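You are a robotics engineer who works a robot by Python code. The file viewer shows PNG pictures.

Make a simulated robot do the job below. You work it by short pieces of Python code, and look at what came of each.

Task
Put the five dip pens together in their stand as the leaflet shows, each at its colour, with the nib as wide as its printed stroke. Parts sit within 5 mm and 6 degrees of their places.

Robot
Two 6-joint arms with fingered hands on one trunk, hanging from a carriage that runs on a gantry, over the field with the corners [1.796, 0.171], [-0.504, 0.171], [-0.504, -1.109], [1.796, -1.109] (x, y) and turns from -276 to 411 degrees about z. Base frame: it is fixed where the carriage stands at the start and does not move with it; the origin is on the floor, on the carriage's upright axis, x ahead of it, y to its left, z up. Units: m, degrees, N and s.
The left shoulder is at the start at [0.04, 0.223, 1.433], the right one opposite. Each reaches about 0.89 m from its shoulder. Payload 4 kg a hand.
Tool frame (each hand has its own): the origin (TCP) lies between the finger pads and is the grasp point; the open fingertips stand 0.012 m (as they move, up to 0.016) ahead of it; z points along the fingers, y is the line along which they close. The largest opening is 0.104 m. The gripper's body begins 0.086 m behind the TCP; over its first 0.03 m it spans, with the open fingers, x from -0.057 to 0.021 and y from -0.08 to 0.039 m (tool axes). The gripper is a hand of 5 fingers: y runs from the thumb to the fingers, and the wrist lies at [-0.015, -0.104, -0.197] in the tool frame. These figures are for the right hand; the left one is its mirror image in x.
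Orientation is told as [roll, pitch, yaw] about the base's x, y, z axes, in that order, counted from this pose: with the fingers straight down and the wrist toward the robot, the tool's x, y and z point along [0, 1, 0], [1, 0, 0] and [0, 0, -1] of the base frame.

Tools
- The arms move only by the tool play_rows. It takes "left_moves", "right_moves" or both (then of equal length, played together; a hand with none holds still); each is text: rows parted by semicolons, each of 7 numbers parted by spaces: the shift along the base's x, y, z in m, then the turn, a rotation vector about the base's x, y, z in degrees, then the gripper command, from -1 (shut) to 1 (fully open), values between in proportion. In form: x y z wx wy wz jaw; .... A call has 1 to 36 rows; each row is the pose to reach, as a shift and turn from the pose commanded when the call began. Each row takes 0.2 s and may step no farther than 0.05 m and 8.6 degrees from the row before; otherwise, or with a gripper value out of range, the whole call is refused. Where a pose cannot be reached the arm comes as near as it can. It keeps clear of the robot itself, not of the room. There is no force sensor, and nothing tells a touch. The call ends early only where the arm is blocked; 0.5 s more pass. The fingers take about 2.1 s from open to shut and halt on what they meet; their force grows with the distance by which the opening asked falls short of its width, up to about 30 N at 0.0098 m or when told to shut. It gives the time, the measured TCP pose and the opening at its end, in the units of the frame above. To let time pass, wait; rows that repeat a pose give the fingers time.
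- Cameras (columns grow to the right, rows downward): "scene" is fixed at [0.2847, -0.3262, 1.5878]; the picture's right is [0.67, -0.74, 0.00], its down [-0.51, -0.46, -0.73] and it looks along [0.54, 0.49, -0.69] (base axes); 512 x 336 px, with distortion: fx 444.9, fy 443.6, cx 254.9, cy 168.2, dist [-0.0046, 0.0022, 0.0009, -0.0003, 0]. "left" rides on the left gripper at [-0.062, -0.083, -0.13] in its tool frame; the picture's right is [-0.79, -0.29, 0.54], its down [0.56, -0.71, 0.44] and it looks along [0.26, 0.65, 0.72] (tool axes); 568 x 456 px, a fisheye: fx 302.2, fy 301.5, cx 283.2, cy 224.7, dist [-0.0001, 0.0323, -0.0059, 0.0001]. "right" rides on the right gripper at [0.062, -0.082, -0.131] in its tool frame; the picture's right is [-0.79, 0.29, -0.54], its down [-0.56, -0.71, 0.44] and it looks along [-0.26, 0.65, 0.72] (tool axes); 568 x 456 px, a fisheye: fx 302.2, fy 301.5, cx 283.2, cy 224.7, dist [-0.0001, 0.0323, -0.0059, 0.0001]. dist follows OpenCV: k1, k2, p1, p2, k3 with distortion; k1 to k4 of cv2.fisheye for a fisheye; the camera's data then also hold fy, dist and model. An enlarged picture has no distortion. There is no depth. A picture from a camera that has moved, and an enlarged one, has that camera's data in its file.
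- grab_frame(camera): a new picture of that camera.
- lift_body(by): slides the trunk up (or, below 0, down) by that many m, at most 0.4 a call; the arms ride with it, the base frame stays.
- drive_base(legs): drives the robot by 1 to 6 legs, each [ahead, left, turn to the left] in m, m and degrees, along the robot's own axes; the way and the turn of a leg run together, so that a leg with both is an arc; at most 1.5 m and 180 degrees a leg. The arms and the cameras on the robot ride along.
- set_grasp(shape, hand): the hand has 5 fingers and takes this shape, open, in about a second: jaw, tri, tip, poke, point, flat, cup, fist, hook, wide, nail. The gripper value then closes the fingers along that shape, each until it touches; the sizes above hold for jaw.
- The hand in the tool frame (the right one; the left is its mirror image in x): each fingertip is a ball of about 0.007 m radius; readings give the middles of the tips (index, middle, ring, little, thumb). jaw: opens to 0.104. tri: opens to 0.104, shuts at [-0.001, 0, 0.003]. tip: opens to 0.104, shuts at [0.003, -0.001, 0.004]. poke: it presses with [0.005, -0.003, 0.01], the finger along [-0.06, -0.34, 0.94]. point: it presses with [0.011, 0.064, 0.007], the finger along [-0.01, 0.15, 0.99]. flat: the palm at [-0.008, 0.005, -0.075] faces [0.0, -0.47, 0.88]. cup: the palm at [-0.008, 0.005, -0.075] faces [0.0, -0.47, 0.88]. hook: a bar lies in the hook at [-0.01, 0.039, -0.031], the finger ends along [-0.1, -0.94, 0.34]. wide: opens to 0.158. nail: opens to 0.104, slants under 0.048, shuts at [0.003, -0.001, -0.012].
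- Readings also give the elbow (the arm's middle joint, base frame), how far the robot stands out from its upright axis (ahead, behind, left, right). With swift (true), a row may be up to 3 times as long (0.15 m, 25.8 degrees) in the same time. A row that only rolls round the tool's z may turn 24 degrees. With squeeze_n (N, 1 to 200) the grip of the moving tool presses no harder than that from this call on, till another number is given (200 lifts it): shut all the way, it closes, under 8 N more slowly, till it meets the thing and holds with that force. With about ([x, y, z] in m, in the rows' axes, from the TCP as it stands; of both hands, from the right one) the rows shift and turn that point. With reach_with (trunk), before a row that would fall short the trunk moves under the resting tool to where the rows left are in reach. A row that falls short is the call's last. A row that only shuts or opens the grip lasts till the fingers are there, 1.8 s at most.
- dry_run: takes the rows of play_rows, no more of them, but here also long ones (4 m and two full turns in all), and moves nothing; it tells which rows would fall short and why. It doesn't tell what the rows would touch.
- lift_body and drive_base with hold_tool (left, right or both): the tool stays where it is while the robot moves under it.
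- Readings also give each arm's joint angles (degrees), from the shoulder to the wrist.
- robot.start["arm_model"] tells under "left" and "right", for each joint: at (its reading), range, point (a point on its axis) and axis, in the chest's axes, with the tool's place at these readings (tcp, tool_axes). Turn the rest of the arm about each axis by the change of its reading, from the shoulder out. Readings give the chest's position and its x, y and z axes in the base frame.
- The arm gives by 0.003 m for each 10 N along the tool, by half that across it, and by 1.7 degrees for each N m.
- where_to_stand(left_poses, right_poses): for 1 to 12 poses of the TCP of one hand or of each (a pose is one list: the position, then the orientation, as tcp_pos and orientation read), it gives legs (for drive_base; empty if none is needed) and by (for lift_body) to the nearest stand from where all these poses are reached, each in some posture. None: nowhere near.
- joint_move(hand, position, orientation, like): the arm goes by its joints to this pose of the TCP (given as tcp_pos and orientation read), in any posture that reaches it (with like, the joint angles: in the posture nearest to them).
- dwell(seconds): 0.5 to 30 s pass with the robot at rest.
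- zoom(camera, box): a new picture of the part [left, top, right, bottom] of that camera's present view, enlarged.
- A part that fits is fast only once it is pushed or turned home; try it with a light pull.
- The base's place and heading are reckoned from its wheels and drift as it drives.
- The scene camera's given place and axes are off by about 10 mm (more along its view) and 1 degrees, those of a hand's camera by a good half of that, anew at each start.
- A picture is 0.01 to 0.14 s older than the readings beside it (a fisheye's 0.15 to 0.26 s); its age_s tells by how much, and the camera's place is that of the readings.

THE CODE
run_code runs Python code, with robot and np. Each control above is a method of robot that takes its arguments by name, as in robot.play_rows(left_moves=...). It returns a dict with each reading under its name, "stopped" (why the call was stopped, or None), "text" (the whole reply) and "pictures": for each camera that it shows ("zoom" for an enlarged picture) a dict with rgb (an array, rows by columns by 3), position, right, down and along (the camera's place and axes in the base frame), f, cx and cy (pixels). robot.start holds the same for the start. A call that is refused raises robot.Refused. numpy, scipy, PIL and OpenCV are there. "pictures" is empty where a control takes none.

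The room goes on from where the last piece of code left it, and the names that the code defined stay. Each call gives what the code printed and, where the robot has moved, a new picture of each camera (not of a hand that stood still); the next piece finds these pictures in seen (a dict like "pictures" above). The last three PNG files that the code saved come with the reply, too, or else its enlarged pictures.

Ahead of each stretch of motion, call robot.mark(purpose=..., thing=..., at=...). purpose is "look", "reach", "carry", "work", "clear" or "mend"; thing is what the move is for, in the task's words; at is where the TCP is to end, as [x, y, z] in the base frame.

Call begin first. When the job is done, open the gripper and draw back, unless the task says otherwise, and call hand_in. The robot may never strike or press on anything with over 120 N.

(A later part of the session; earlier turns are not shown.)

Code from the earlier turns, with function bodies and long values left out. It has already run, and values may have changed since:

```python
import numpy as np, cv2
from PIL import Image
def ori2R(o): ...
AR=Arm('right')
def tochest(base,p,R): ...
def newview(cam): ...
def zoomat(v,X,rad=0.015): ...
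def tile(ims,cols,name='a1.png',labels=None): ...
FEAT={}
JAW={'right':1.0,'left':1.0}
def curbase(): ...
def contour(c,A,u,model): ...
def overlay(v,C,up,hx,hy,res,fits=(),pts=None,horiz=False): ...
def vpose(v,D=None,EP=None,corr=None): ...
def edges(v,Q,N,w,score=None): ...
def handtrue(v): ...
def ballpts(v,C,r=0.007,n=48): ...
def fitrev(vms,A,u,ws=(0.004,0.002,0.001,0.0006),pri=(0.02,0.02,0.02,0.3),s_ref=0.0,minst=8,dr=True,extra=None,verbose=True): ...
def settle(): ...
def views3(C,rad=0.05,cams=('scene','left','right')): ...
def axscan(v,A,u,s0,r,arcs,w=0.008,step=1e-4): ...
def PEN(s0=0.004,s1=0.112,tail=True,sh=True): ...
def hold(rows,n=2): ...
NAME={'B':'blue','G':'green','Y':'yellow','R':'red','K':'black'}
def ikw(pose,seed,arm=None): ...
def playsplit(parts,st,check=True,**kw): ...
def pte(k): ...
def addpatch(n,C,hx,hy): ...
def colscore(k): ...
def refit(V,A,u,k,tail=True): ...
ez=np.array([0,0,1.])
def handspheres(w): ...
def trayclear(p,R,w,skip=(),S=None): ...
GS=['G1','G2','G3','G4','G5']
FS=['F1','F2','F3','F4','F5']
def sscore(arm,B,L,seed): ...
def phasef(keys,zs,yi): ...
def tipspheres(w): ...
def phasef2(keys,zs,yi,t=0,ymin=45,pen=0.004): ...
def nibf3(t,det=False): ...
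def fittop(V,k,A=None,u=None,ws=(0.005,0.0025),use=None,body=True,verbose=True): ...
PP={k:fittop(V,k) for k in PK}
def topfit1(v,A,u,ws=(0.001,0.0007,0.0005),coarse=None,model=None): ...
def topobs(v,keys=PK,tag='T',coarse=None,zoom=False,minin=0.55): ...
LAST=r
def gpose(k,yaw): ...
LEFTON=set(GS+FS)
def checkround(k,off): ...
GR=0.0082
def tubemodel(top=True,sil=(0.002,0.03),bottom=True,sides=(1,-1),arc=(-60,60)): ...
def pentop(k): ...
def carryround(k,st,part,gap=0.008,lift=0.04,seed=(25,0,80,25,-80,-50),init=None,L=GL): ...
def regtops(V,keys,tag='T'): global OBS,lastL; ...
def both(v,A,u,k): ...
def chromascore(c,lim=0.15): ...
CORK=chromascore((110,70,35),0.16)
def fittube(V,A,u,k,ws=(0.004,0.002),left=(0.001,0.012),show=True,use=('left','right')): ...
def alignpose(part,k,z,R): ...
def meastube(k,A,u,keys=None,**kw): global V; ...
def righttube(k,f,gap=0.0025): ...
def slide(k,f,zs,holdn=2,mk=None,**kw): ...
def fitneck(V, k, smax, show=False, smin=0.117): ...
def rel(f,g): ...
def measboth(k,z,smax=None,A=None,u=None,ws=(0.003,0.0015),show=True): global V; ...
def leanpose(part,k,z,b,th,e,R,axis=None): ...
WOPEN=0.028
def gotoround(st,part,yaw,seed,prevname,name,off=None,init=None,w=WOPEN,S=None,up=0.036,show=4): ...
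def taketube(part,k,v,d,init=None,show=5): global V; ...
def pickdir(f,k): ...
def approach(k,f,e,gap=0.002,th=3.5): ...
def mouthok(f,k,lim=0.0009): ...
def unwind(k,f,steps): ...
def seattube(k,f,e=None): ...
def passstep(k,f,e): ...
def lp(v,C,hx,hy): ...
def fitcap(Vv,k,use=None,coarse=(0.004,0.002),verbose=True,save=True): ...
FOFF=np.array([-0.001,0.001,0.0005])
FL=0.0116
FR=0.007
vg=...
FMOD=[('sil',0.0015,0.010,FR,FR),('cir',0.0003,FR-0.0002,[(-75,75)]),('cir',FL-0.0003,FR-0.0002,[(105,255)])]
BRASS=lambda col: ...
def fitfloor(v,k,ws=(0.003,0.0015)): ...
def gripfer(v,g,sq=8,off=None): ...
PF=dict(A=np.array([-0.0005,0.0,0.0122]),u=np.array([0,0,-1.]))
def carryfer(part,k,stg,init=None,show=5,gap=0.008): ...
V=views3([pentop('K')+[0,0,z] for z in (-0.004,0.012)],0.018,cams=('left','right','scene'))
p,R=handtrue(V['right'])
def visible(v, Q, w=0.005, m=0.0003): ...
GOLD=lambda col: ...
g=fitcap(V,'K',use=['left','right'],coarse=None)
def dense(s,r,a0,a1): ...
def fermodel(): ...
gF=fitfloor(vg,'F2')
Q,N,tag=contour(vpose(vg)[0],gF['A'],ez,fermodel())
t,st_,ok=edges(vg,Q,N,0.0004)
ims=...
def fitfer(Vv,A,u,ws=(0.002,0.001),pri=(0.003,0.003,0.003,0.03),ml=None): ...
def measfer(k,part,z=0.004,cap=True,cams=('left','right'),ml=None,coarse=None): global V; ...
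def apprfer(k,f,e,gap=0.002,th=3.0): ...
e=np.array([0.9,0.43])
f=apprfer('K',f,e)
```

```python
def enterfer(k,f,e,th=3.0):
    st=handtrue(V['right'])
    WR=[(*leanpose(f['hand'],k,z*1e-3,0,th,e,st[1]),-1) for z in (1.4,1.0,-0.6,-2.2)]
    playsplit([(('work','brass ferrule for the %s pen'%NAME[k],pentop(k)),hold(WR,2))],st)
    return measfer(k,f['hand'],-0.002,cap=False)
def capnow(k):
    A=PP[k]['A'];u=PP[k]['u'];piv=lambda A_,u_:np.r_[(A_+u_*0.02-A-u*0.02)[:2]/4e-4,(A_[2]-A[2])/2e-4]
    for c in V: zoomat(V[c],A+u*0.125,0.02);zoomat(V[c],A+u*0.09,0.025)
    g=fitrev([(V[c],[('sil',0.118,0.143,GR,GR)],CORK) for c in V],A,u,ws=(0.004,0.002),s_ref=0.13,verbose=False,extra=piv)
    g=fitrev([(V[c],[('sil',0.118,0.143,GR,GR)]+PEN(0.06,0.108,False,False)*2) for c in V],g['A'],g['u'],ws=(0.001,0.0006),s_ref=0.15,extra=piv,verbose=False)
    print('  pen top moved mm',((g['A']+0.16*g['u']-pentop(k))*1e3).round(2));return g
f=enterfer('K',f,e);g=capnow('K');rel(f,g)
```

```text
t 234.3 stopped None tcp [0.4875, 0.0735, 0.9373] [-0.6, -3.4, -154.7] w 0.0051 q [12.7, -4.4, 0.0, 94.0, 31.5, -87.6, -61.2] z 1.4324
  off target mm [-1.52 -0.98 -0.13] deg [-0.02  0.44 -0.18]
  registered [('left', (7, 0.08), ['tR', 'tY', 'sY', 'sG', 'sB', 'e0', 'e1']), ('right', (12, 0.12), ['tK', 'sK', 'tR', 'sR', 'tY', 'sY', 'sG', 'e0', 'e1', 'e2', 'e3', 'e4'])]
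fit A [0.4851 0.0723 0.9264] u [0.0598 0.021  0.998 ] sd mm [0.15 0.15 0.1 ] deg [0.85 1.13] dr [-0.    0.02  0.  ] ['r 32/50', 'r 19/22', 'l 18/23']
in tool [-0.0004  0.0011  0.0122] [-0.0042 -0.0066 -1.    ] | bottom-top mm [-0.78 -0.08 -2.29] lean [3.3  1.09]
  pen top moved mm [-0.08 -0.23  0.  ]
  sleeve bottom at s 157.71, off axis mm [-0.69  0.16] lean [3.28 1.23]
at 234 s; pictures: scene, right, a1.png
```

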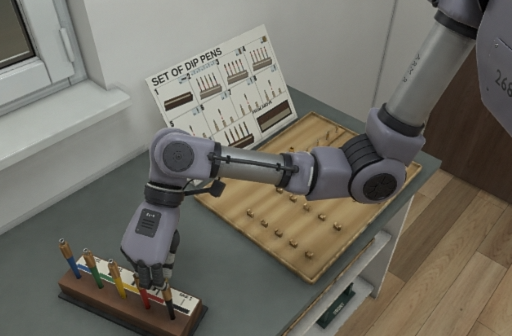

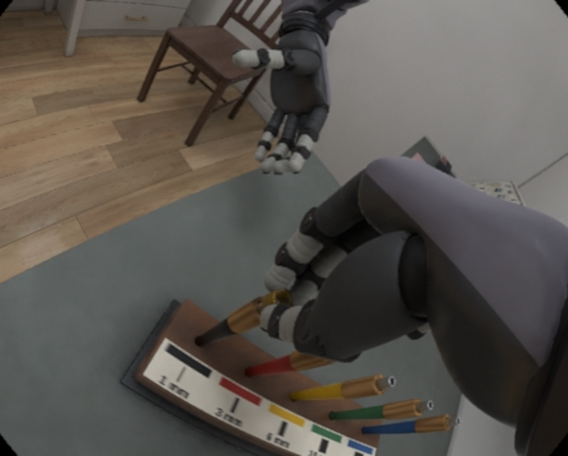

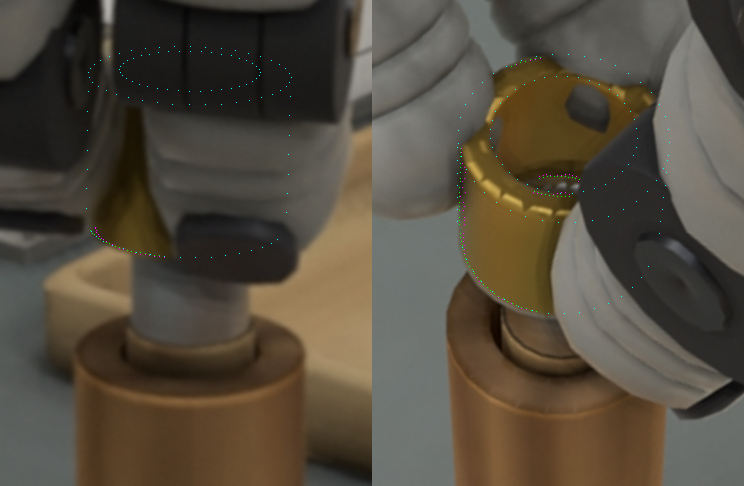

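```python
def seatfer(k,f,e):
    st=handtrue(V['right'])
    WR=[(*leanpose(f['hand'],k,z*1e-3,b*1e-3,th,e,st[1]),-1) for z,b,th in [(-4.5,0.6,3.4),(-7.0,1.4,3.9),(-9.0,1.8,4.0),(-10.3,1.8,4.0),(-11.2,1.5,3.4),(-11.8,0.6,1.5),(-12.1,0,0)]]
    playsplit([(None,hold(WR,2))],st)
    f=measfer(k,f['hand'],-0.0116,cap=False);g=capnow(k);rel(f,g);return f,g
f,g=seatfer('K',f,e)
```

```text
t 236.2 stopped None tcp [0.4873, 0.0728, 0.9275] [-0.2, 0.1, -154.7] w 0.0061 q [13.8, -6.3, 0.0, 91.3, 26.8, -88.1, -61.7] z 1.4325
  off target mm [-0.57 -0.64 -0.47] deg [ 0.02  0.01 -0.14]
  registered [('left', (7, 0.11), ['tR', 'tY', 'sY', 'sG', 'sB', 'e0', 'e1']), ('right', (15, 0.15), ['tK', 'sK', 'tR', 'sR', 'tY', 'sY', 'tG', 'sG', 'sB', 'e0', 'e1', 'e2', 'e3', 'e4', 'e5'])]
fit A [0.4852 0.0717 0.9161] u [0.0192 0.0138 0.9997] sd mm [0.2  0.16 0.1 ] deg [1.14 1.15] dr [ 0.01  0.01 -0.  ] ['r 33/50', 'r 6/22', 'l 16/23']
in tool [-0.0008  0.0015  0.0121] [-0.0051 -0.0268 -0.9996] | bottom-top mm [ -0.72  -0.62 -12.52] lean [0.97 0.68]
  pen top moved mm [-0.06 -0.89 -0.  ]
  sleeve bottom at s 147.48, off axis mm [-0.6   0.22] lean [0.83 1.01]
at 236 s; pictures: scene, right, a1.png
```

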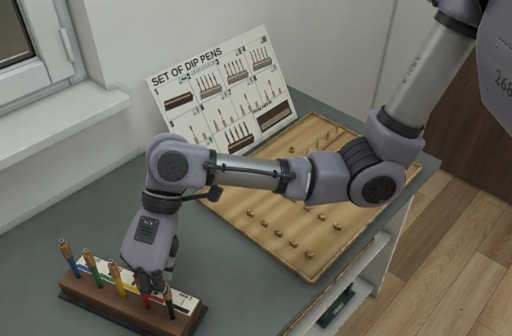

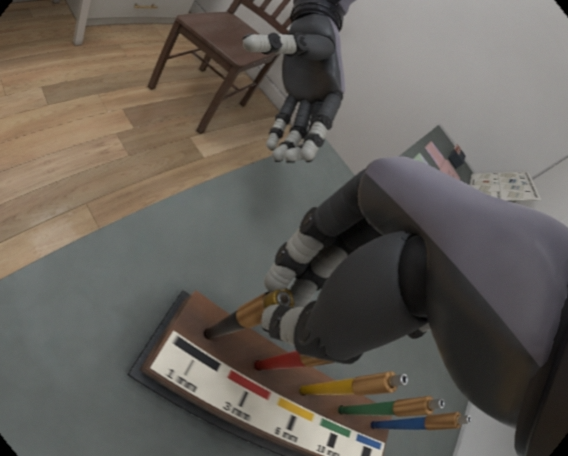

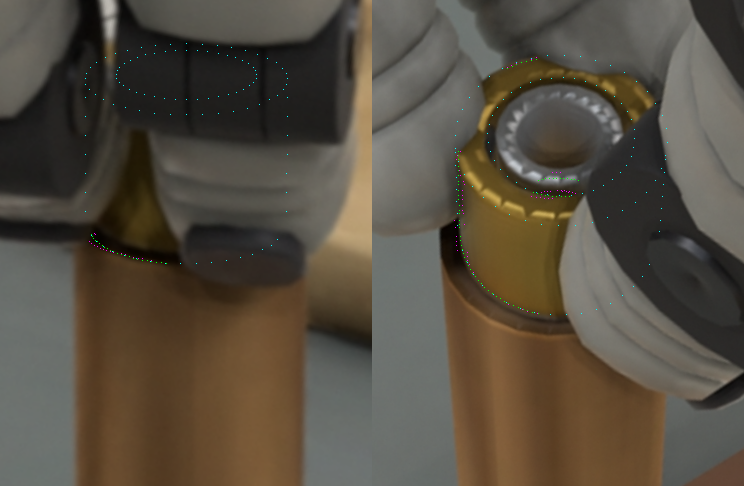

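```python
st=handtrue(V['right'])
WR=[(st[0]+[0,0,z*1e-3],st[1],-1) for z in (-1.5,-2.8,-2.8,-2.8,-0.5,1.6)]
playsplit([(('work','brass ferrule for the black pen',st[0]),hold(WR,3))],st)
f=measfer('K',f['hand'],-0.0116,cap=False);g=capnow('K');rel(f,g)
for c in V:
    ts,gg=axscan(V[c],g['A'],g['u'],0.1143,GR,[(-50,50)],0.004);print(c,'sleeve bottom shift mm',ts[gg.argmax()]*1e3)
```

```text
t 238.1 stopped None tcp [0.4875, 0.0735, 0.9314] [-0.1, 0.2, -154.8] w 0.0054 q [13.8, -6.2, 0.0, 91.7, 26.8, -88.5, -61.5] z 1.4324
  off target mm [ 0.65 -0.4   0.92] deg [ 0.17  0.04 -0.12]
  registered [('left', (7, 0.12), ['tR', 'tY', 'sY', 'sG', 'sB', 'e0', 'e1']), ('right', (15, 0.08), ['tK', 'sK', 'tR', 'sR', 'tY', 'sY', 'tG', 'sG', 'sB', 'e0', 'e1', 'e2', 'e3', 'e4', 'e5'])]
fit A [0.4868 0.072  0.9185] u [0.0144 0.0185 0.9997] sd mm [0.19 0.18 0.1 ] deg [1.15 1.24] dr [-0.    0.01 -0.  ] ['r 29/50', 'r 6/22', 'l 20/23']
in tool [-0.0003  0.001   0.012 ] [-0.0141 -0.0262 -0.9996] | bottom-top mm [  0.91  -0.39 -10.13] lean [0.7  0.95]
  pen top moved mm [ 1.35 -0.24 -0.  ]
  sleeve bottom at s 149.87, off axis mm [-0.4  -0.15] lean [0.62 1.09]
left sleeve bottom shift mm 1.0999999999999917
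right sleeve bottom shift mm 1.8999999999999901
at 238 s; pictures: scene, a1.png
```

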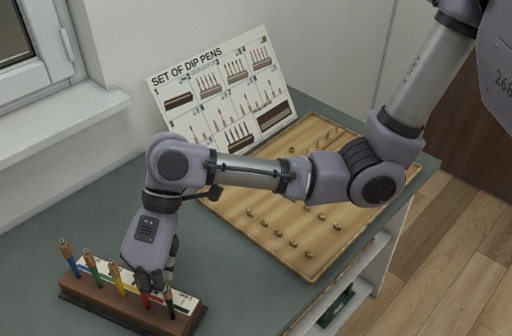

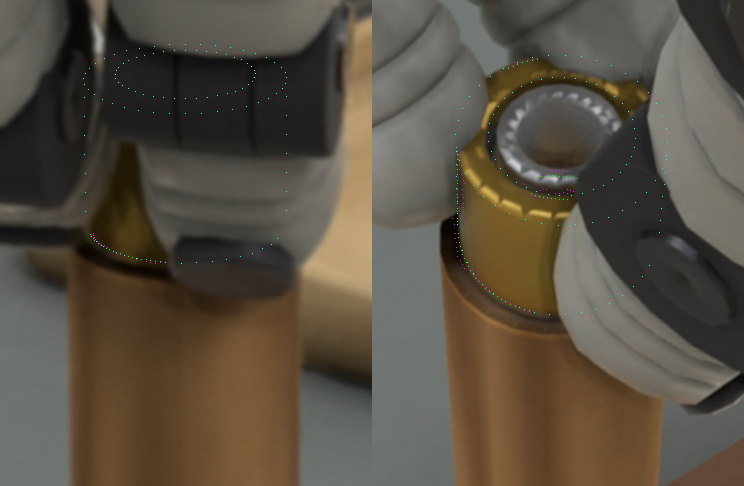

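```python
st=handtrue(V['right']);E=(st[0]+[-0.0006,0.0002,-0.0023],st[1])
playsplit([(None,hold([(*E,-1)],1))],st)
def checkround(k,off):
    global gfl
    settle();v=newview('right');zoomat(v,FEAT[k],0.03);zoomat(v,FEAT[k],0.013)
    gfl=fitfloor(v,k,ws=(0.004,0.002));p,R=handtrue(v);X=(gfl['A']+[0,0,FL]-p)@R;print('part top in tool',X,'wanted',off)
    T=np.array(LAST['right_fingertips'])[[0,1,4]]
    tile([overlay(v,p,ez,0.035,0.03,1.5e-4,[gfl],pts=np.concatenate([ballpts(v,c) for c in p+T@R.T]))],1)
    return v,gfl
for yw in (215,225,235): 
    P_=FEAT['F4']-ori2R([0,0,yw])@FOFF
    print(yw,ikw((P_,ori2R([0,0,yw])),(-40,45,60,100,-60,-138)).round(0),trayclear(P_,ori2R([0,0,yw]),WOPEN,skip=['F4']+[k for k in GS+FS if k not in LEFTON]))
Image.new('RGB',(8,8)).save('a1.png')
```

```text
t 238.7 stopped None tcp [0.4861, 0.0733, 0.9287] [-0.2, 0.1, -154.8] w 0.0054 q [14.0, -6.3, 0.0, 91.1, 26.7, -88.1, -61.7] z 1.4324
  off target mm [-0.26  0.65  0.4 ] deg [-0.05  0.11 -0.22]
215 [ -42.   49.   49.  125.  -66. -155.] 0.0017743001252595418
225 [ -42.   49.   52.  117.  -67. -158.] 0.0032662528357939053
235 [ -42.   49.   56.  110.  -67. -160.] 0.005958285086260536
at 239 s; pictures: scene, a1.png
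```

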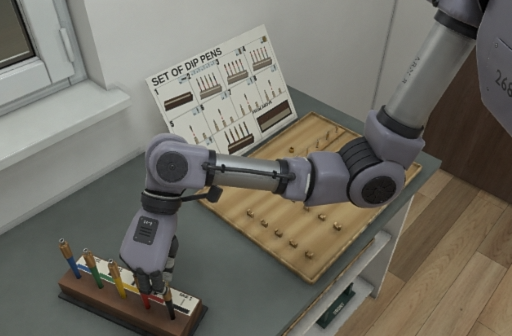

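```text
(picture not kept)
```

```python
print(AR.rng)
def postures(P,R,seeds_=None):
    b=curbase();out=[]
    for sd in seeds_ or [(-40,45,60,100,-60,-138),(-40,30,70,0,-50,100),(-60,30,90,0,-60,120),(-30,40,80,80,-50,-80),(-60,30,100,-60,-50,150),(-70,50,90,120,-30,-60),(-70,50,90,30,-30,30)]:
        q,e_,sv,Ps=AR.ik(*tochest(b,P,R),np.array(sd,float))
        if e_<1e-3 and not any(np.abs(q-o[0]).max()<3 for o in out): out.append((q,sv,np.minimum(q-AR.rng[:,0],AR.rng[:,1]-q).min()))
    return out
for k,yws in [('F4',(-15,0,15,30,45,60,195,210,225,240,255)),('F3',(30,60,120,150,180,195,210,225)),('F1',(60,75,135,150,165)),('F5',(-15,0,15,30,165,180,195))]:
    for yw in yws:
        R_=ori2R([0,0,yw]);P_=FEAT[k]-R_@FOFF
        print(k,yw,'clear %.4f'%trayclear(P_,R_,WOPEN,skip=[k]+[x for x in GS+FS if x not in LEFTON]),[(o[0].round(0).tolist(),round(o[1],3),round(o[2])) for o in postures(P_,R_)])
```

```text
[[ -66.  170.]
 [ -23.  147.]
 [   2.  144.]
 [-164.  164.]
 [-115.  115.]
 [-172.  172.]]
F4 -15 clear -0.0012 [([-51.0, 33.0, 87.0, 17.0, -71.0, 163.0], np.float64(0.098), 9)]
F4 0 clear -0.0014 [([-53.0, 30.0, 87.0, 5.0, -66.0, 155.0], np.float64(0.098), 13)]
F4 15 clear -0.0022 [([-56.0, 27.0, 86.0, -7.0, -58.0, 149.0], np.float64(0.09), 10)]
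F4 30 clear -0.0009 [([-58.0, 26.0, 83.0, -19.0, -48.0, 145.0], np.float64(0.074), 8)]
F4 45 clear 0.0019 [([-60.0, 26.0, 79.0, -34.0, -38.0, 147.0], np.float64(0.054), 6)]
F4 60 clear 0.0053 [([-62.0, 28.0, 73.0, -55.0, -29.0, 157.0], np.float64(0.036), 4), ([-63.0, 41.0, 88.0, 155.0, 39.0, -42.0], np.float64(0.07), 3)]
F4 195 clear 0.0006 [([-44.0, 48.0, 45.0, 139.0, -62.0, -150.0], np.float64(0.038), 22), ([-40.0, 38.0, 23.0, -42.0, 72.0, 12.0], np.float64(0.027), 21)]
F4 210 clear 0.0016 [([-43.0, 49.0, 47.0, 128.0, -65.0, -154.0], np.float64(0.038), 18), ([-37.0, 40.0, 22.0, -52.0, 75.0, 4.0], np.float64(0.027), 20)]
F4 225 clear 0.0033 [([-42.0, 49.0, 52.0, 117.0, -67.0, -158.0], np.float64(0.042), 14), ([-37.0, 42.0, 24.0, -62.0, 75.0, -1.0], np.float64(0.032), 22)]
F4 240 clear 0.0076 [([-42.0, 49.0, 58.0, 106.0, -68.0, -160.0], np.float64(0.048), 12)]
F4 255 clear 0.0110 [([-43.0, 49.0, 64.0, 95.0, -69.0, -163.0], np.float64(0.054), 9)]
F3 30 clear 0.0165 [([-31.0, 22.0, 86.0, -14.0, -72.0, 125.0], np.float64(0.1), 35)]
F3 60 clear 0.0072 [([-39.0, 24.0, 86.0, -24.0, -51.0, 111.0], np.float64(0.076), 27)]
F3 120 clear 0.0078 []
F3 150 clear -0.0027 [([-46.0, 51.0, 83.0, 128.0, -12.0, -85.0], np.float64(0.012), 20), ([-43.0, 39.0, 66.0, -29.0, 23.0, 58.0], np.float64(0.048), 23)]
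F3 180 clear 0.0052 [([-38.0, 52.0, 73.0, 123.0, -38.0, -106.0], np.float64(0.048), 28), ([-35.0, 42.0, 51.0, -48.0, 48.0, 49.0], np.float64(0.063), 31)]
F3 195 clear 0.0099 [([-33.0, 51.0, 69.0, 115.0, -50.0, -113.0], np.float64(0.055), 33), ([-29.0, 43.0, 45.0, -58.0, 59.0, 43.0], np.float64(0.056), 37)]
F3 210 clear 0.0165 [([-27.0, 49.0, 66.0, 106.0, -61.0, -120.0], np.float64(0.055), 39), ([-23.0, 44.0, 40.0, -69.0, 68.0, 35.0], np.float64(0.052), 38)]
F3 225 clear 0.0113 [([-22.0, 48.0, 64.0, 97.0, -71.0, -128.0], np.float64(0.054), 44), ([-18.0, 44.0, 36.0, -80.0, 75.0, 26.0], np.float64(0.049), 34)]
F1 60 clear 0.0046 [([-29.0, 35.0, 71.0, -11.0, -42.0, 105.0], np.float64(0.069), 37)]
F1 75 clear 0.0022 [([-33.0, 36.0, 69.0, -15.0, -29.0, 100.0], np.float64(0.048), 33)]
F1 135 clear 0.0069 [([-31.0, 52.0, 61.0, 129.0, -20.0, -77.0], np.float64(0.024), 35), ([-28.0, 42.0, 42.0, -30.0, 30.0, 69.0], np.float64(0.05), 38)]
F1 150 clear 0.0113 [([-24.0, 52.0, 50.0, 130.0, -36.0, -95.0], np.float64(0.039), 34), ([-19.0, 42.0, 28.0, -39.0, 46.0, 60.0], np.float64(0.035), 26)]
F1 165 clear 0.0165 [([-12.0, 50.0, 36.0, 123.0, -53.0, -109.0], np.float64(0.024), 34)]
F5 -15 clear -0.0038 [([-43.0, 14.0, 97.0, -1.0, -89.0, 161.0], np.float64(0.098), 11)]
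F5 0 clear 0.0011 [([-45.0, 10.0, 97.0, -13.0, -83.0, 150.0], np.float64(0.1), 21)]
F5 15 clear 0.0055 [([-48.0, 8.0, 96.0, -23.0, -74.0, 141.0], np.float64(0.097), 18)]
F5 30 clear 0.0001 [([-51.0, 7.0, 94.0, -32.0, -64.0, 134.0], np.float64(0.087), 15)]
F5 165 clear 0.0036 [([-61.0, 45.0, 85.0, 160.0, -20.0, -137.0], np.float64(0.034), 4), ([-60.0, 29.0, 75.0, -24.0, 28.0, 30.0], np.float64(0.063), 6)]
F5 180 clear 0.0025 [([-60.0, 46.0, 87.0, 139.0, -25.0, -128.0], np.float64(0.034), 6), ([-58.0, 32.0, 71.0, -37.0, 36.0, 32.0], np.float64(0.072), 8)]
F5 195 clear -0.0024 [([-58.0, 47.0, 89.0, 124.0, -32.0, -124.0], np.float64(0.04), 8), ([-56.0, 35.0, 68.0, -48.0, 43.0, 31.0], np.float64(0.075), 10)]
at 239 s; pictures: none, as the robot has not moved
```

```python
vg,gfl=gotoround(E,'F4',242,(-42,49,58,106,-68,-160),'brass ferrule of the black pen','brass ferrule for the red pen',off=FOFF+[0,0,0.004])
```

```text
3 [0.548 0.074 0.959] [  8.   3. 105.  40. -96. -59.] 0.0 0.092 elb [ 0.84 -0.09  1.1 ] w [0.64 0.15 1.15]
   7 [0.711 0.073 0.942] [-10.  33. 113.  74. -87. -66.] 0.0 0.078 elb [ 1.03 -0.02  1.14] w [0.78 0.18 1.13]
   11 [0.871 0.065 0.913] [-32.  59. 108.  99. -71. -91.] 0.0 0.057 elb [1.13 0.02 1.26] w [0.92 0.19 1.09]
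   15 [1.028 0.047 0.871] [ -49.   66.   94.  113.  -64. -123.] 0.0001 0.051 elb [1.16 0.03 1.32] w [1.06 0.18 1.05]
   19 [1.178 0.022 0.828] [ -57.   60.   75.  116.  -60. -154.] 0.0001 0.057 elb [ 1.18 -0.01  1.31] w [1.21 0.13 1.02]
   23 [1.198 0.018 0.782] [ -44.   50.   60.  106.  -67. -160.] 0.0 0.05 elb [ 1.16 -0.04  1.25] w [1.23 0.12 0.98]
track right 24 rows: min sv 0.050 margin 9 err 0.0001 max dq 9
tray clearance 0.0096
t 240.2 stopped None tcp [0.4865, 0.073, 0.9283] [-0.1, 0.2, -154.8] w 0.0287 q [14.0, -6.3, 0.0, 91.1, 26.7, -88.1, -61.7] z 1.4324
  tips [[0.0074, 0.022, 0.0037], [-0.0094, 0.0205, 0.0037], [-0.0001, -0.0211, 0.0035]]
t 241.1 stopped None tcp [0.4848, 0.0731, 0.9648] [-0.2, 0.1, -154.8] w 0.0288 q [14.9, -6.8, 0.0, 96.3, 26.2, -93.5, -58.9] z 1.4324
  off target mm [-3.07 -0.21 -1.48] deg [ 0.01  0.05 -0.11]
t 246.7 stopped None tcp [1.1986, 0.0217, 0.7818] [0.0, -0.1, -117.5] w 0.0288 q [-43.3, 49.7, 0.0, 59.6, 105.1, -67.6, -160.4] z 1.4324
  off target mm [-1.56  0.62 -0.83] deg [-0.05 -0.02  0.14]
fit A [1.1972 0.016  0.7656] u [ 0. -0.  1.] sd mm [0.09 0.09 0.05] deg [0.06 0.06] dr [-0.03] ['r 36/48']
part top in tool [0.0016 0.002  0.004 ] wanted [-0.001   0.001   0.0045]
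at 247 s; pictures: scene, right, a1.png
```

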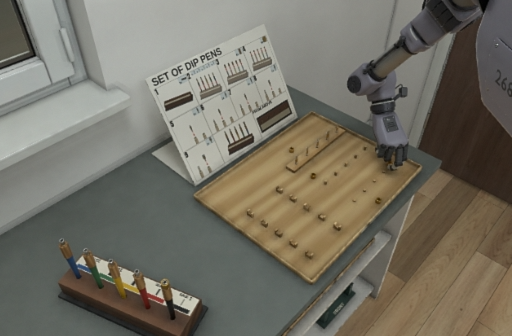

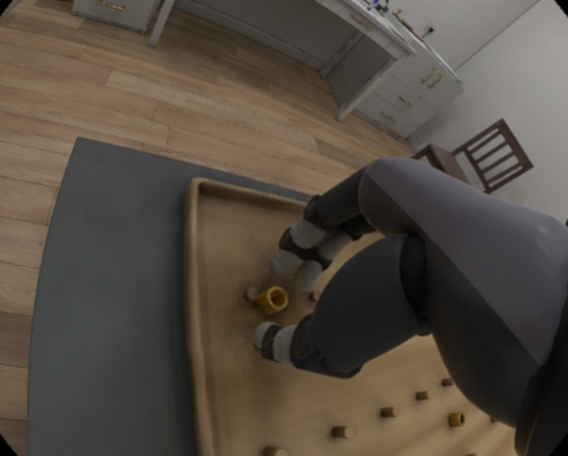

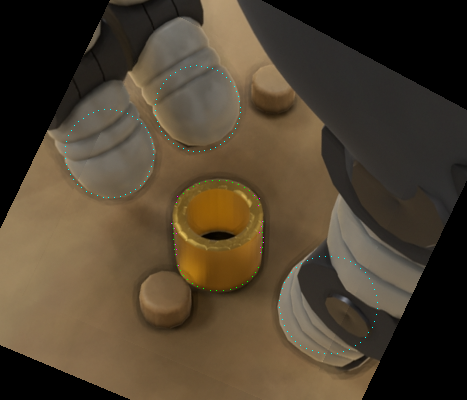

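```python
sc=newview('scene');zoomat(sc,pentop('K'),0.015)
imK=overlay(sc,pentop('K')-[0,0,0.008],ez,0.014,0.02,8e-5)
stg=gripfer(vg,gfl);T=np.array(LAST['right_fingertips'])[[0,1,4]];assert 0.015<T[0,1]-T[2,1]<0.027
PF=dict(A=np.array([-0.0005,0.0009,0.0122]),u=np.array([0,0,-1.]))
carryfer('F4','R',stg)
f=measfer('R',PF,0.008,coarse=(0.003,0.0015))
Image.fromarray(imK).save('a2.png')
```

```text
t 248.7 stopped None tcp [1.2012, 0.02, 0.7797] [0.0, -0.1, -117.5] w 0.0052 q [-42.8, 49.2, 0.0, 58.6, 104.7, -67.8, -161.1] z 1.4324
  off target mm [-0.01  0.44  3.26] deg [-0.03  0.08 -0.02]
[[0.0063, 0.012, 0.0042], [-0.0103, 0.0117, 0.004], [0.0001, -0.0099, 0.0031]]
   4 [1.093 0.043 0.852] [ -54.   65.   86.  116.  -62. -136.] 0.0001 0.054 elb [1.17 0.02 1.32] w [1.13 0.16 1.04]
   9 [0.896 0.081 0.907] [-34.  62. 103. 105. -69. -97.] 0.0 0.054 elb [1.14 0.03 1.28] w [0.95 0.21 1.09]
   14 [0.692 0.108 0.944] [ -5.  33. 108.  74. -86. -65.] 0.0 0.083 elb [ 1.01 -0.01  1.14] w [0.77 0.21 1.13]
   19 [0.49  0.124 0.96 ] [ 18.   0.  91.  33. -89. -56.] 0.0 0.105 elb [ 0.79 -0.06  1.12] w [0.58 0.18 1.16]
   24 [0.468 0.125 0.949] [ 21.  -2.  85.  29. -86. -57.] 0.0 0.108 elb [ 0.77 -0.07  1.12] w [0.56 0.17 1.15]
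   25 [0.468 0.125 0.949] [ 21.  -2.  85.  29. -86. -57.] 0.0 0.108 elb [ 0.77 -0.07  1.12] w [0.56 0.17 1.15]
track right 26 rows: min sv 0.050 margin 11 err 0.0001 max dq 9
t 254.7 stopped None tcp [0.4708, 0.1239, 0.9501] [0.3, -0.1, -159.5] w 0.0051 q [20.6, -2.1, 0.0, 85.5, 29.7, -86.5, -56.7] z 1.4324
  off target mm [ 2.37 -1.64  0.03] deg [-0.12 -0.07  0.24]
  registered [('left', (7, 0.1), ['tR', 'tY', 'sY', 'sG', 'sB', 'e0', 'e1']), ('right', (16, 0.18), ['tK', 'sK', 'tR', 'sR', 'tY', 'sY', 'tG', 'sG', 'tB', 'sB', 'e0', 'e1', 'e2', 'e3', 'e4', 'e5'])]
fit A [0.4668 0.1248 0.7686] u [0.0025 0.0022 1.    ] sd mm [0.08 0.08 0.09] deg [0.09 0.08] dr [ 0.08 -0.01] ['l 73/99', 'r 46/99']
   R top moved mm [-0.01  0.14  0.02] lean [0.14 0.13]
fit A [0.4691 0.125  0.9359] u [-0.0161  0.0128  0.9998] sd mm [0.22 0.16 0.11] deg [1.13 1.15] dr [-0.01  0.    0.  ] ['r 22/50', 'r 4/22', 'l 23/23']
in tool [-0.0017  0.0013  0.0138] [-0.0161  0.0098 -0.9998] | bottom-top mm [ 1.94 -0.21  7.28] lean [-1.06  0.6 ]
at 255 s; pictures: scene, right, a1.png, a2.png
```

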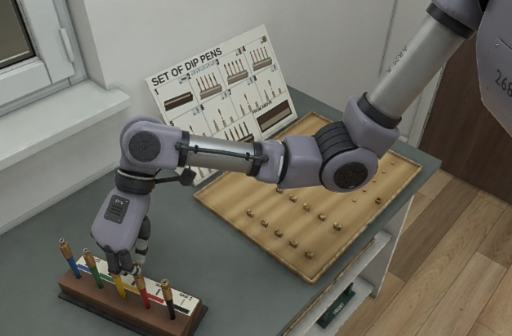

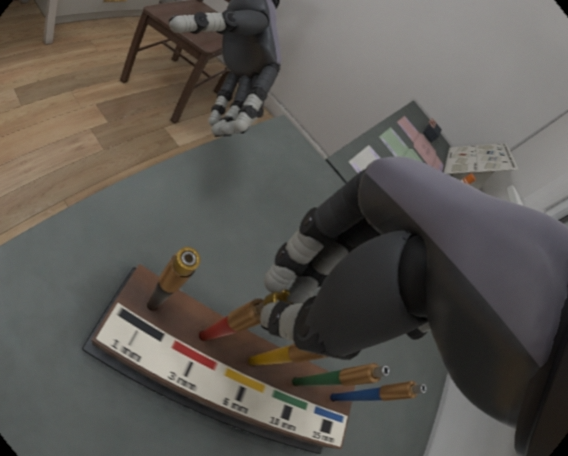

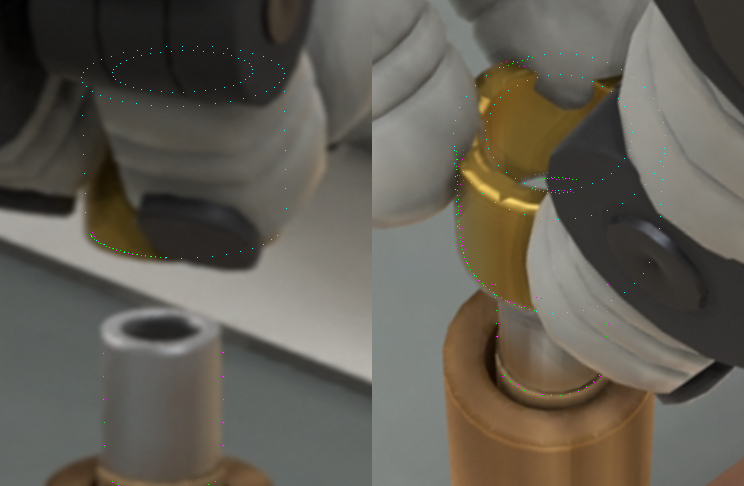

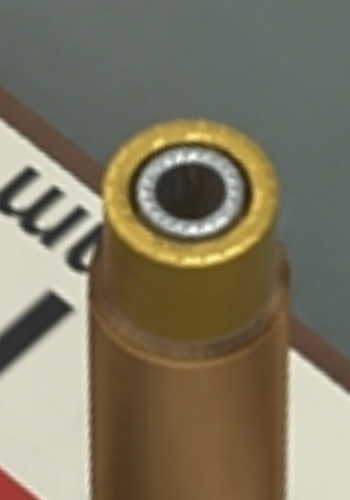

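```python
print(np.array(LAST['right_fingertips'])[[0,1,4]].tolist())
V['scene']=newview('scene');zoomat(V['scene'],f['A'],0.015);zoomat(V['right'],f['A']+[0,0,0.005],0.01)
def showfer(f,res=4e-5,name='a1.png'):
    tile([overlay(V[c],f['A']+[0,0,0.005],ez,0.010,0.012,res,[f],pts=contour(vpose(V[c])[0],f['A'],f['u'],[dense(FL,0.00485,0,355),dense(FL-0.0004,FR,0,355),dense(0,0.00485,140,220)]+FMOD[:2])[0]) for c in V],3,name)
showfer(f)
```

```text
[[0.006, 0.01, 0.0033], [-0.0106, 0.0092, 0.0028], [0.0001, -0.0099, 0.0031]]
at 255 s; pictures: a1.png
```

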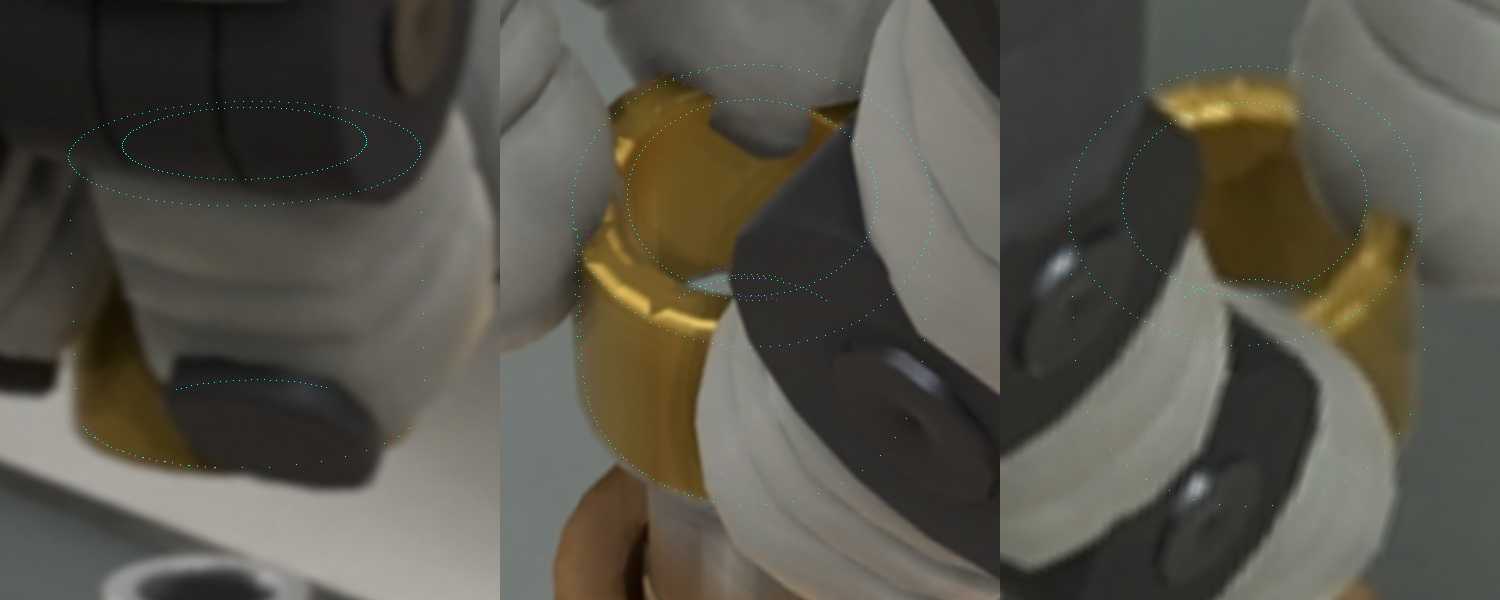

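```python
def enterfer(k,f,e,th=3.0,gain=0.65):
    st=handtrue(V['right']);off=(f['A']-pentop(k))*[1,1,0]
    WR=[(*leanpose(f['hand'],k,z*1e-3,0,th,e,st[1]),-1) for z in (1.4,1.0,-0.6,-2.2)]
    playsplit([(('work','brass ferrule for the %s pen'%NAME[k],pentop(k)),hold(WR,2))],(st[0]-(1-gain)*off,st[1]))
    return measfer(k,f['hand'],-0.002,cap=False)
e=np.array([0.9,0.43]);f=apprfer('R',f,e)
```

```text
t 255.8 stopped None tcp [0.4693, 0.1243, 0.9434] [-0.5, -3.5, -160.1] w 0.0051 q [19.0, -0.7, 0.0, 86.0, 33.7, -83.0, -57.7] z 1.4324
  off target mm [-1.18 -1.21 -0.99] deg [ 0.08 -0.2  -0.59]
  registered [('left', (7, 0.11), ['tR', 'tY', 'sY', 'sG', 'sB', 'e0', 'e1']), ('right', (16, 0.21), ['tK', 'sK', 'tR', 'sR', 'tY', 'sY', 'tG', 'sG', 'tB', 'sB', 'e0', 'e1', 'e2', 'e3', 'e4', 'e5'])]
fit A [0.4671 0.1252 0.7688] u [-0.002 -0.003  1.   ] sd mm [0.11 0.11 0.1 ] deg [0.1  0.09] dr [0.08 0.01] ['l 69/99', 'r 39/99']
   R top moved mm [-0.37 -0.47  0.19] lean [-0.11 -0.17]
fit A [0.4665 0.1242 0.9296] u [0.0353 0.0183 0.9992] sd mm [0.23 0.16 0.11] deg [1.14 1.16] dr [-0.02  0.    0.  ] ['r 25/50', 'r 4/22', 'l 23/23']
in tool [-0.0017  0.0013  0.0139] [-0.0156  0.0214 -0.9996] | bottom-top mm [-0.28 -0.48  0.79] lean [2.13 1.22]
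at 256 s; pictures: scene, right, a1.png
```

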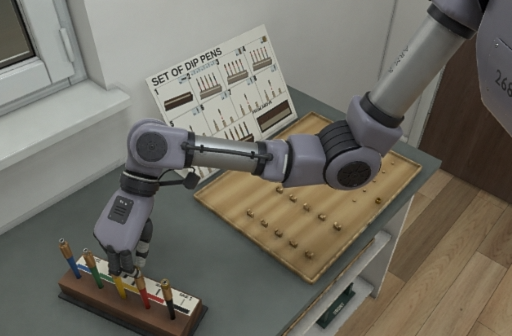

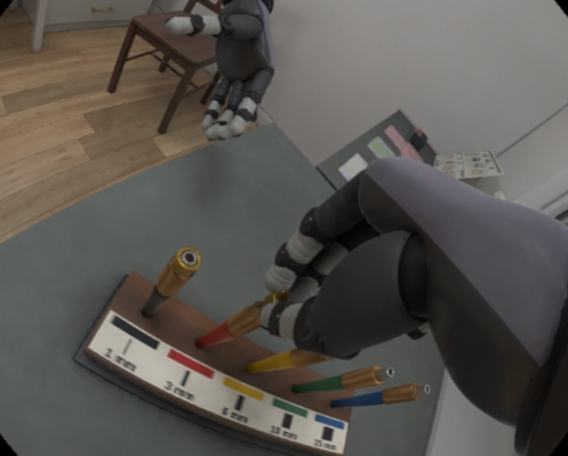

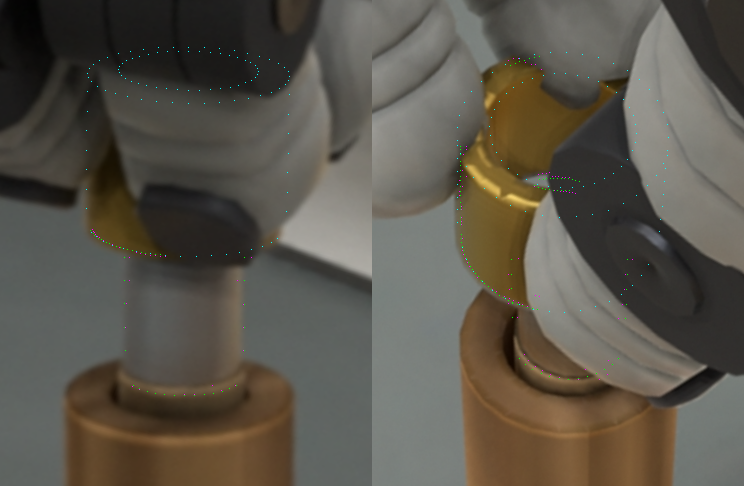

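```python
PP['R']=dict(A=np.array([0.4668,0.1248,0.7686]),u=np.array([0.0025,0.0022,1.])/np.linalg.norm([0.0025,0.0022,1.]));FEAT['TR']=FEAT['TR']+[0.00037,0.00047,-0.00019]
def apprfer(k,f,e,gap=0.0025,th=3.0):
    st=handtrue(V['right']);E=leanpose(f['hand'],k,gap,0,th,e,st[1]);M=leanpose(f['hand'],k,gap+0.002,0,th,e,st[1])
    playsplit([(None,hold([(*M,-1),(*E,-1)],3))],st)
    return measfer(k,f['hand'],gap,cap=False)
print((f['A']-pentop('R'))*1e3)
f=enterfer('R',f,e);g=capnow('R');rel(f,g)
```

```text
[-0.6991 -1.0023  0.9819]
t 257.1 stopped None tcp [0.4697, 0.1271, 0.9417] [-0.8, -4.7, -160.1] w 0.0053 q [18.9, 0.1, 0.0, 85.6, 35.4, -81.9, -58.3] z 1.4325
  off target mm [-2.06  1.63  1.88] deg [ 0.06  0.46 -0.14]
  registered [('left', (7, 0.09), ['tR', 'tY', 'sY', 'sG', 'sB', 'e0', 'e1']), ('right', (16, 0.18), ['tK', 'sK', 'tR', 'sR', 'tY', 'sY', 'tG', 'sG', 'tB', 'sB', 'e0', 'e1', 'e2', 'e3', 'e4', 'e5'])]
fit A [0.4659 0.1267 0.9287] u [0.0371 0.0254 0.999 ] sd mm [0.23 0.15 0.11] deg [1.17 1.14] dr [-0.  0.  0.] ['r 26/50', 'r 4/22', 'l 18/23']
in tool [-0.0017  0.0013  0.0134] [-0.0245  0.0392 -0.9989] | bottom-top mm [-1.32  1.44  0.08] lean [1.98 1.33]
  pen top moved mm [-0.16  0.61 -0.01]
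  sleeve bottom at s 160.10, off axis mm [-1.16  0.83] lean [2.05 1.14]
at 257 s; pictures: scene, a1.png
```

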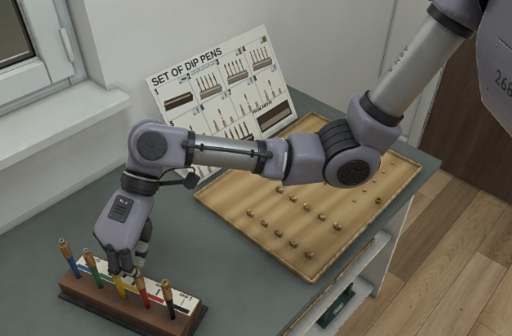

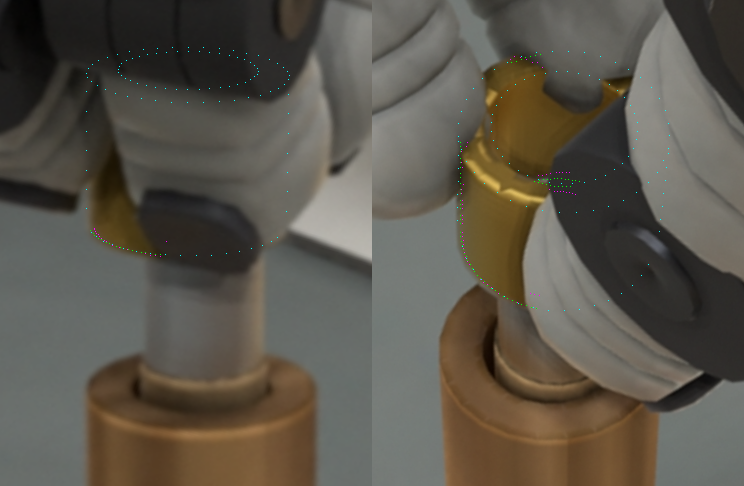

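```python
def shift(ds,mark=None,n=3):
    st=handtrue(V['right']);playsplit([(mark,hold([(st[0]+np.array(d)*1e-3,st[1],JAW['right']) for d in ds],n))],st)
def fitfer(Vv,A,u,ws=(0.002,0.001),pri=(0.003,0.003,0.003,0.03),ml=None):
    M=fermodel();M[:3]=[(m[0],m[1],m[2],FR-0.00015,FR-0.00015,m[5]) for m in M[:3]]
    mL=ml or [dense(0.0003,FR-0.0002,-78,-12),('sil',0.0006,0.003,FR-0.0001,FR-0.0001,(-1,)),('sil',0.001,0.0034,FR-0.0001,FR-0.0001,(-1,)),('sil',0.0008,0.0032,FR-0.0001,FR-0.0001,(-1,))]
    f=fitrev([(Vv['right'],M[:4]+M[6:7],GOLD),(Vv['left'],mL,GOLD)],A,u,ws=ws,s_ref=0.003,verbose=False,pri=(0.003,0.003,0.003,0.02),minst=20)
    ANTI=lambda col:-GOLD(col)
    f=fitrev([(Vv['right'],M[:4]+M[6:7],GOLD),(Vv['right'],M[4:6],ANTI),(Vv['left'],mL,GOLD)],f['A'],f['u'],ws=(0.0008,0.0005,0.0004),s_ref=0.0,pri=pri,minst=20)
    p,R=handtrue(Vv['right']);f['hand']=dict(A=(f['A']-p)@R,u=f['u']@R);return f
shift([(0,0,3),(0,0,6.5),(0,0,5.0)],mark=('mend','brass ferrule for the red pen',pentop('R')+[0,0,0.016]))
f=measfer('R',f['hand'],0.003,cap=True)
```

```text
t 258.4 stopped None tcp [0.4686, 0.127, 0.9463] [-0.7, -4.7, -160.2] w 0.0051 q [19.0, 0.1, 0.0, 86.3, 35.3, -82.5, -57.8] z 1.4324
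  off target mm [-0.68 -0.95 -1.86] deg [-0.15 -0.14 -0.15]
  registered [('left', (7, 0.1), ['tR', 'tY', 'sY', 'sG', 'sB', 'e0', 'e1']), ('right', (16, 0.17), ['tK', 'sK', 'tR', 'sR', 'tY', 'sY', 'tG', 'sG', 'tB', 'sB', 'e0', 'e1', 'e2', 'e3', 'e4', 'e5'])]
fit A [0.4669 0.1249 0.7686] u [0.0018 0.0025 1.    ] sd mm [0.09 0.08 0.09] deg [0.09 0.07] dr [0.09 0.  ] ['l 74/99', 'r 45/99']
   R top moved mm [-0.07  0.09 -0.03] lean [0.1  0.14]
fit A [0.4662 0.1267 0.9324] u [0.0324 0.0332 0.9989] sd mm [0.19 0.16 0.11] deg [1.01 1.13] dr [-0.02  0.01 -0.01] ['r 24/50', 'r 4/22', 'l 28/29']
in tool [-0.0016  0.001   0.0139] [-0.0322  0.0385 -0.9987] | bottom-top mm [-0.93  1.39  3.78] lean [1.76 1.76]
at 258 s; pictures: scene, right, a1.png
```

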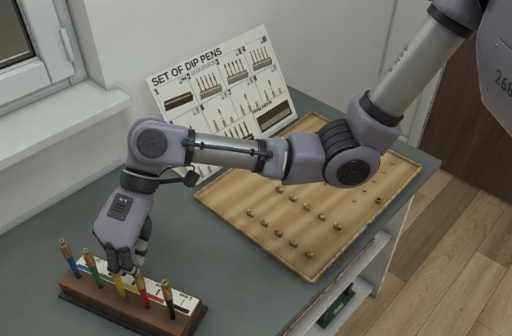

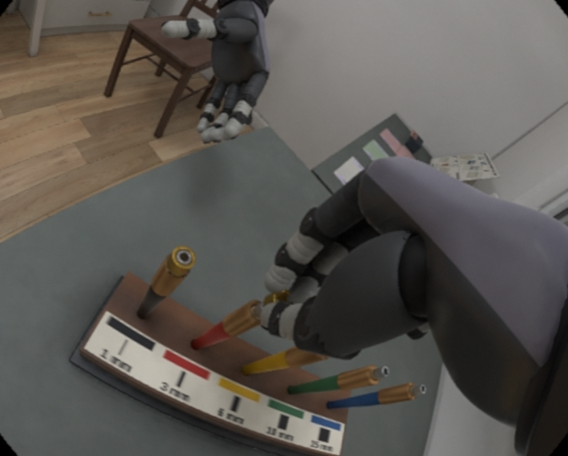

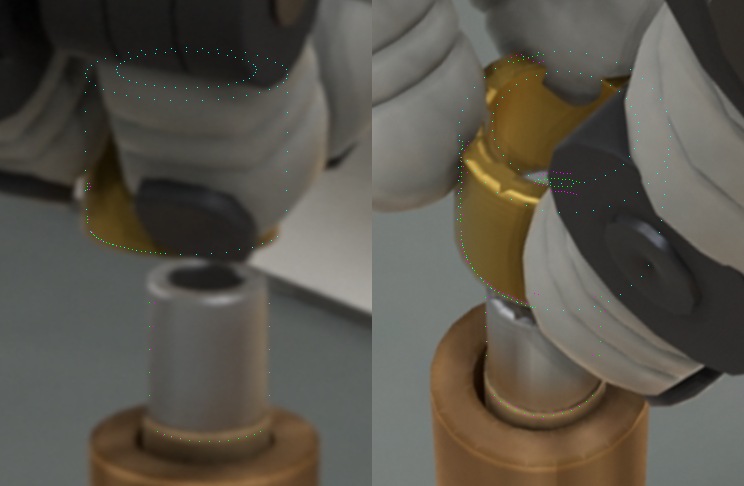

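```python
GOLD2=lambda col:np.clip((col[...,0]-col[...,2])/(col.sum(-1)+6),0.035,0.13)*1500
def fitfer(Vv,A,u,ws=(0.002,0.001),pri=(0.003,0.003,0.003,0.06),ml=None):
    M=fermodel();M[3]=dense(0.0003,FR-0.0002,-85,-22);M[4]=dense(0.0001,0.0049,185,203);M[5]=dense(FL-0.0001,0.0050,-22,-6)
    mL=ml or [dense(0.0003,FR-0.0002,-78,-12),('sil',0.0006,0.003,FR,FR,(-1,)),('sil',0.001,0.0034,FR,FR,(-1,)),('sil',0.0008,0.0032,FR,FR,(-1,))]
    f=fitrev([(Vv['right'],M[:4]+M[6:7],GOLD2),(Vv['left'],mL,GOLD2)],A,u,ws=ws,s_ref=0.003,verbose=False,pri=(0.003,0.003,0.003,0.03),minst=20)
    ANTI=lambda col:-GOLD(col)
    f=fitrev([(Vv['right'],M[:4]+M[6:7],GOLD2),(Vv['right'],M[4:6],ANTI),(Vv['left'],mL,GOLD2)],f['A'],f['u'],ws=(0.0008,0.0005,0.0004),s_ref=0.0,pri=pri,minst=20)
    p,R=handtrue(Vv['right']);f['hand']=dict(A=(f['A']-p)@R,u=f['u']@R);return f
V['scene']=newview('scene');zoomat(V['scene'],f['A'],0.015);zoomat(V['right'],f['A']+[0,0,0.005],0.01)
f=fitfer(V,f['A'],f['u']);print(f['hand'],(f['A']-pentop('R'))*1e3,np.degrees(f['u'][:2]));showfer(f)
```

```text
fit A [0.4659 0.1265 0.9321] u [0.0539 0.0593 0.9968] sd mm [0.15 0.11 0.1 ] deg [0.97 1.06] dr [-0.01  0.   -0.  ] ['r 36/46', 'r 5/13', 'l 29/29']
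{'A': array([-0.0015,  0.0014,  0.0142]), 'u': array([-0.0494,  0.0093, -0.9987])} [-1.25    1.1931  3.4979] [3.0888 3.395 ]
at 258 s; pictures: a1.png
```

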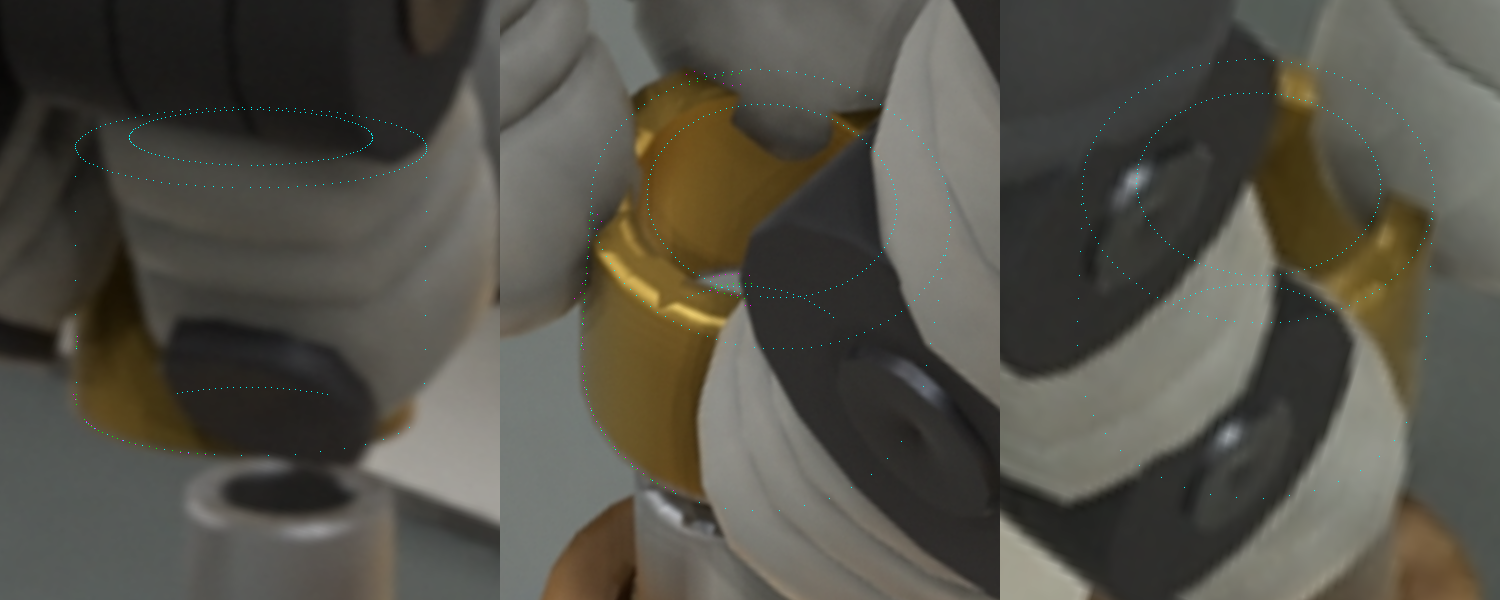

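```python
d=(f['A']-pentop('R'))*1e3
shift([(-d[0],-d[1],-0.3),(-d[0],-d[1],1.5-d[2])])
f=measfer('R',f['hand'],0.002,cap=False)
```

```text
t 259.5 stopped None tcp [0.4698, 0.1241, 0.9442] [-0.7, -4.7, -160.2] w 0.0051 q [18.6, 0.0, 0.0, 86.4, 35.3, -82.3, -57.9] z 1.4324
  off target mm [-1.42 -0.13  0.53] deg [-0.12  0.02 -0.24]
  registered [('left', (7, 0.08), ['tR', 'tY', 'sY', 'sG', 'sB', 'e0', 'e1']), ('right', (16, 0.2), ['tK', 'sK', 'tR', 'sR', 'tY', 'sY', 'tG', 'sG', 'tB', 'sB', 'e0', 'e1', 'e2', 'e3', 'e4', 'e5'])]
fit A [0.4669 0.1253 0.9298] u [0.034  0.0526 0.998 ] sd mm [0.16 0.11 0.1 ] deg [1.02 1.19] dr [-0.02  0.01 -0.  ] ['r 34/46', 'r 5/13', 'l 24/29']
in tool [-0.0015  0.0013  0.0143] [-0.0488  0.0296 -0.9984] | bottom-top mm [-0.27 -0.04  1.21] lean [1.85 2.87]
at 260 s; pictures: scene, a1.png
```

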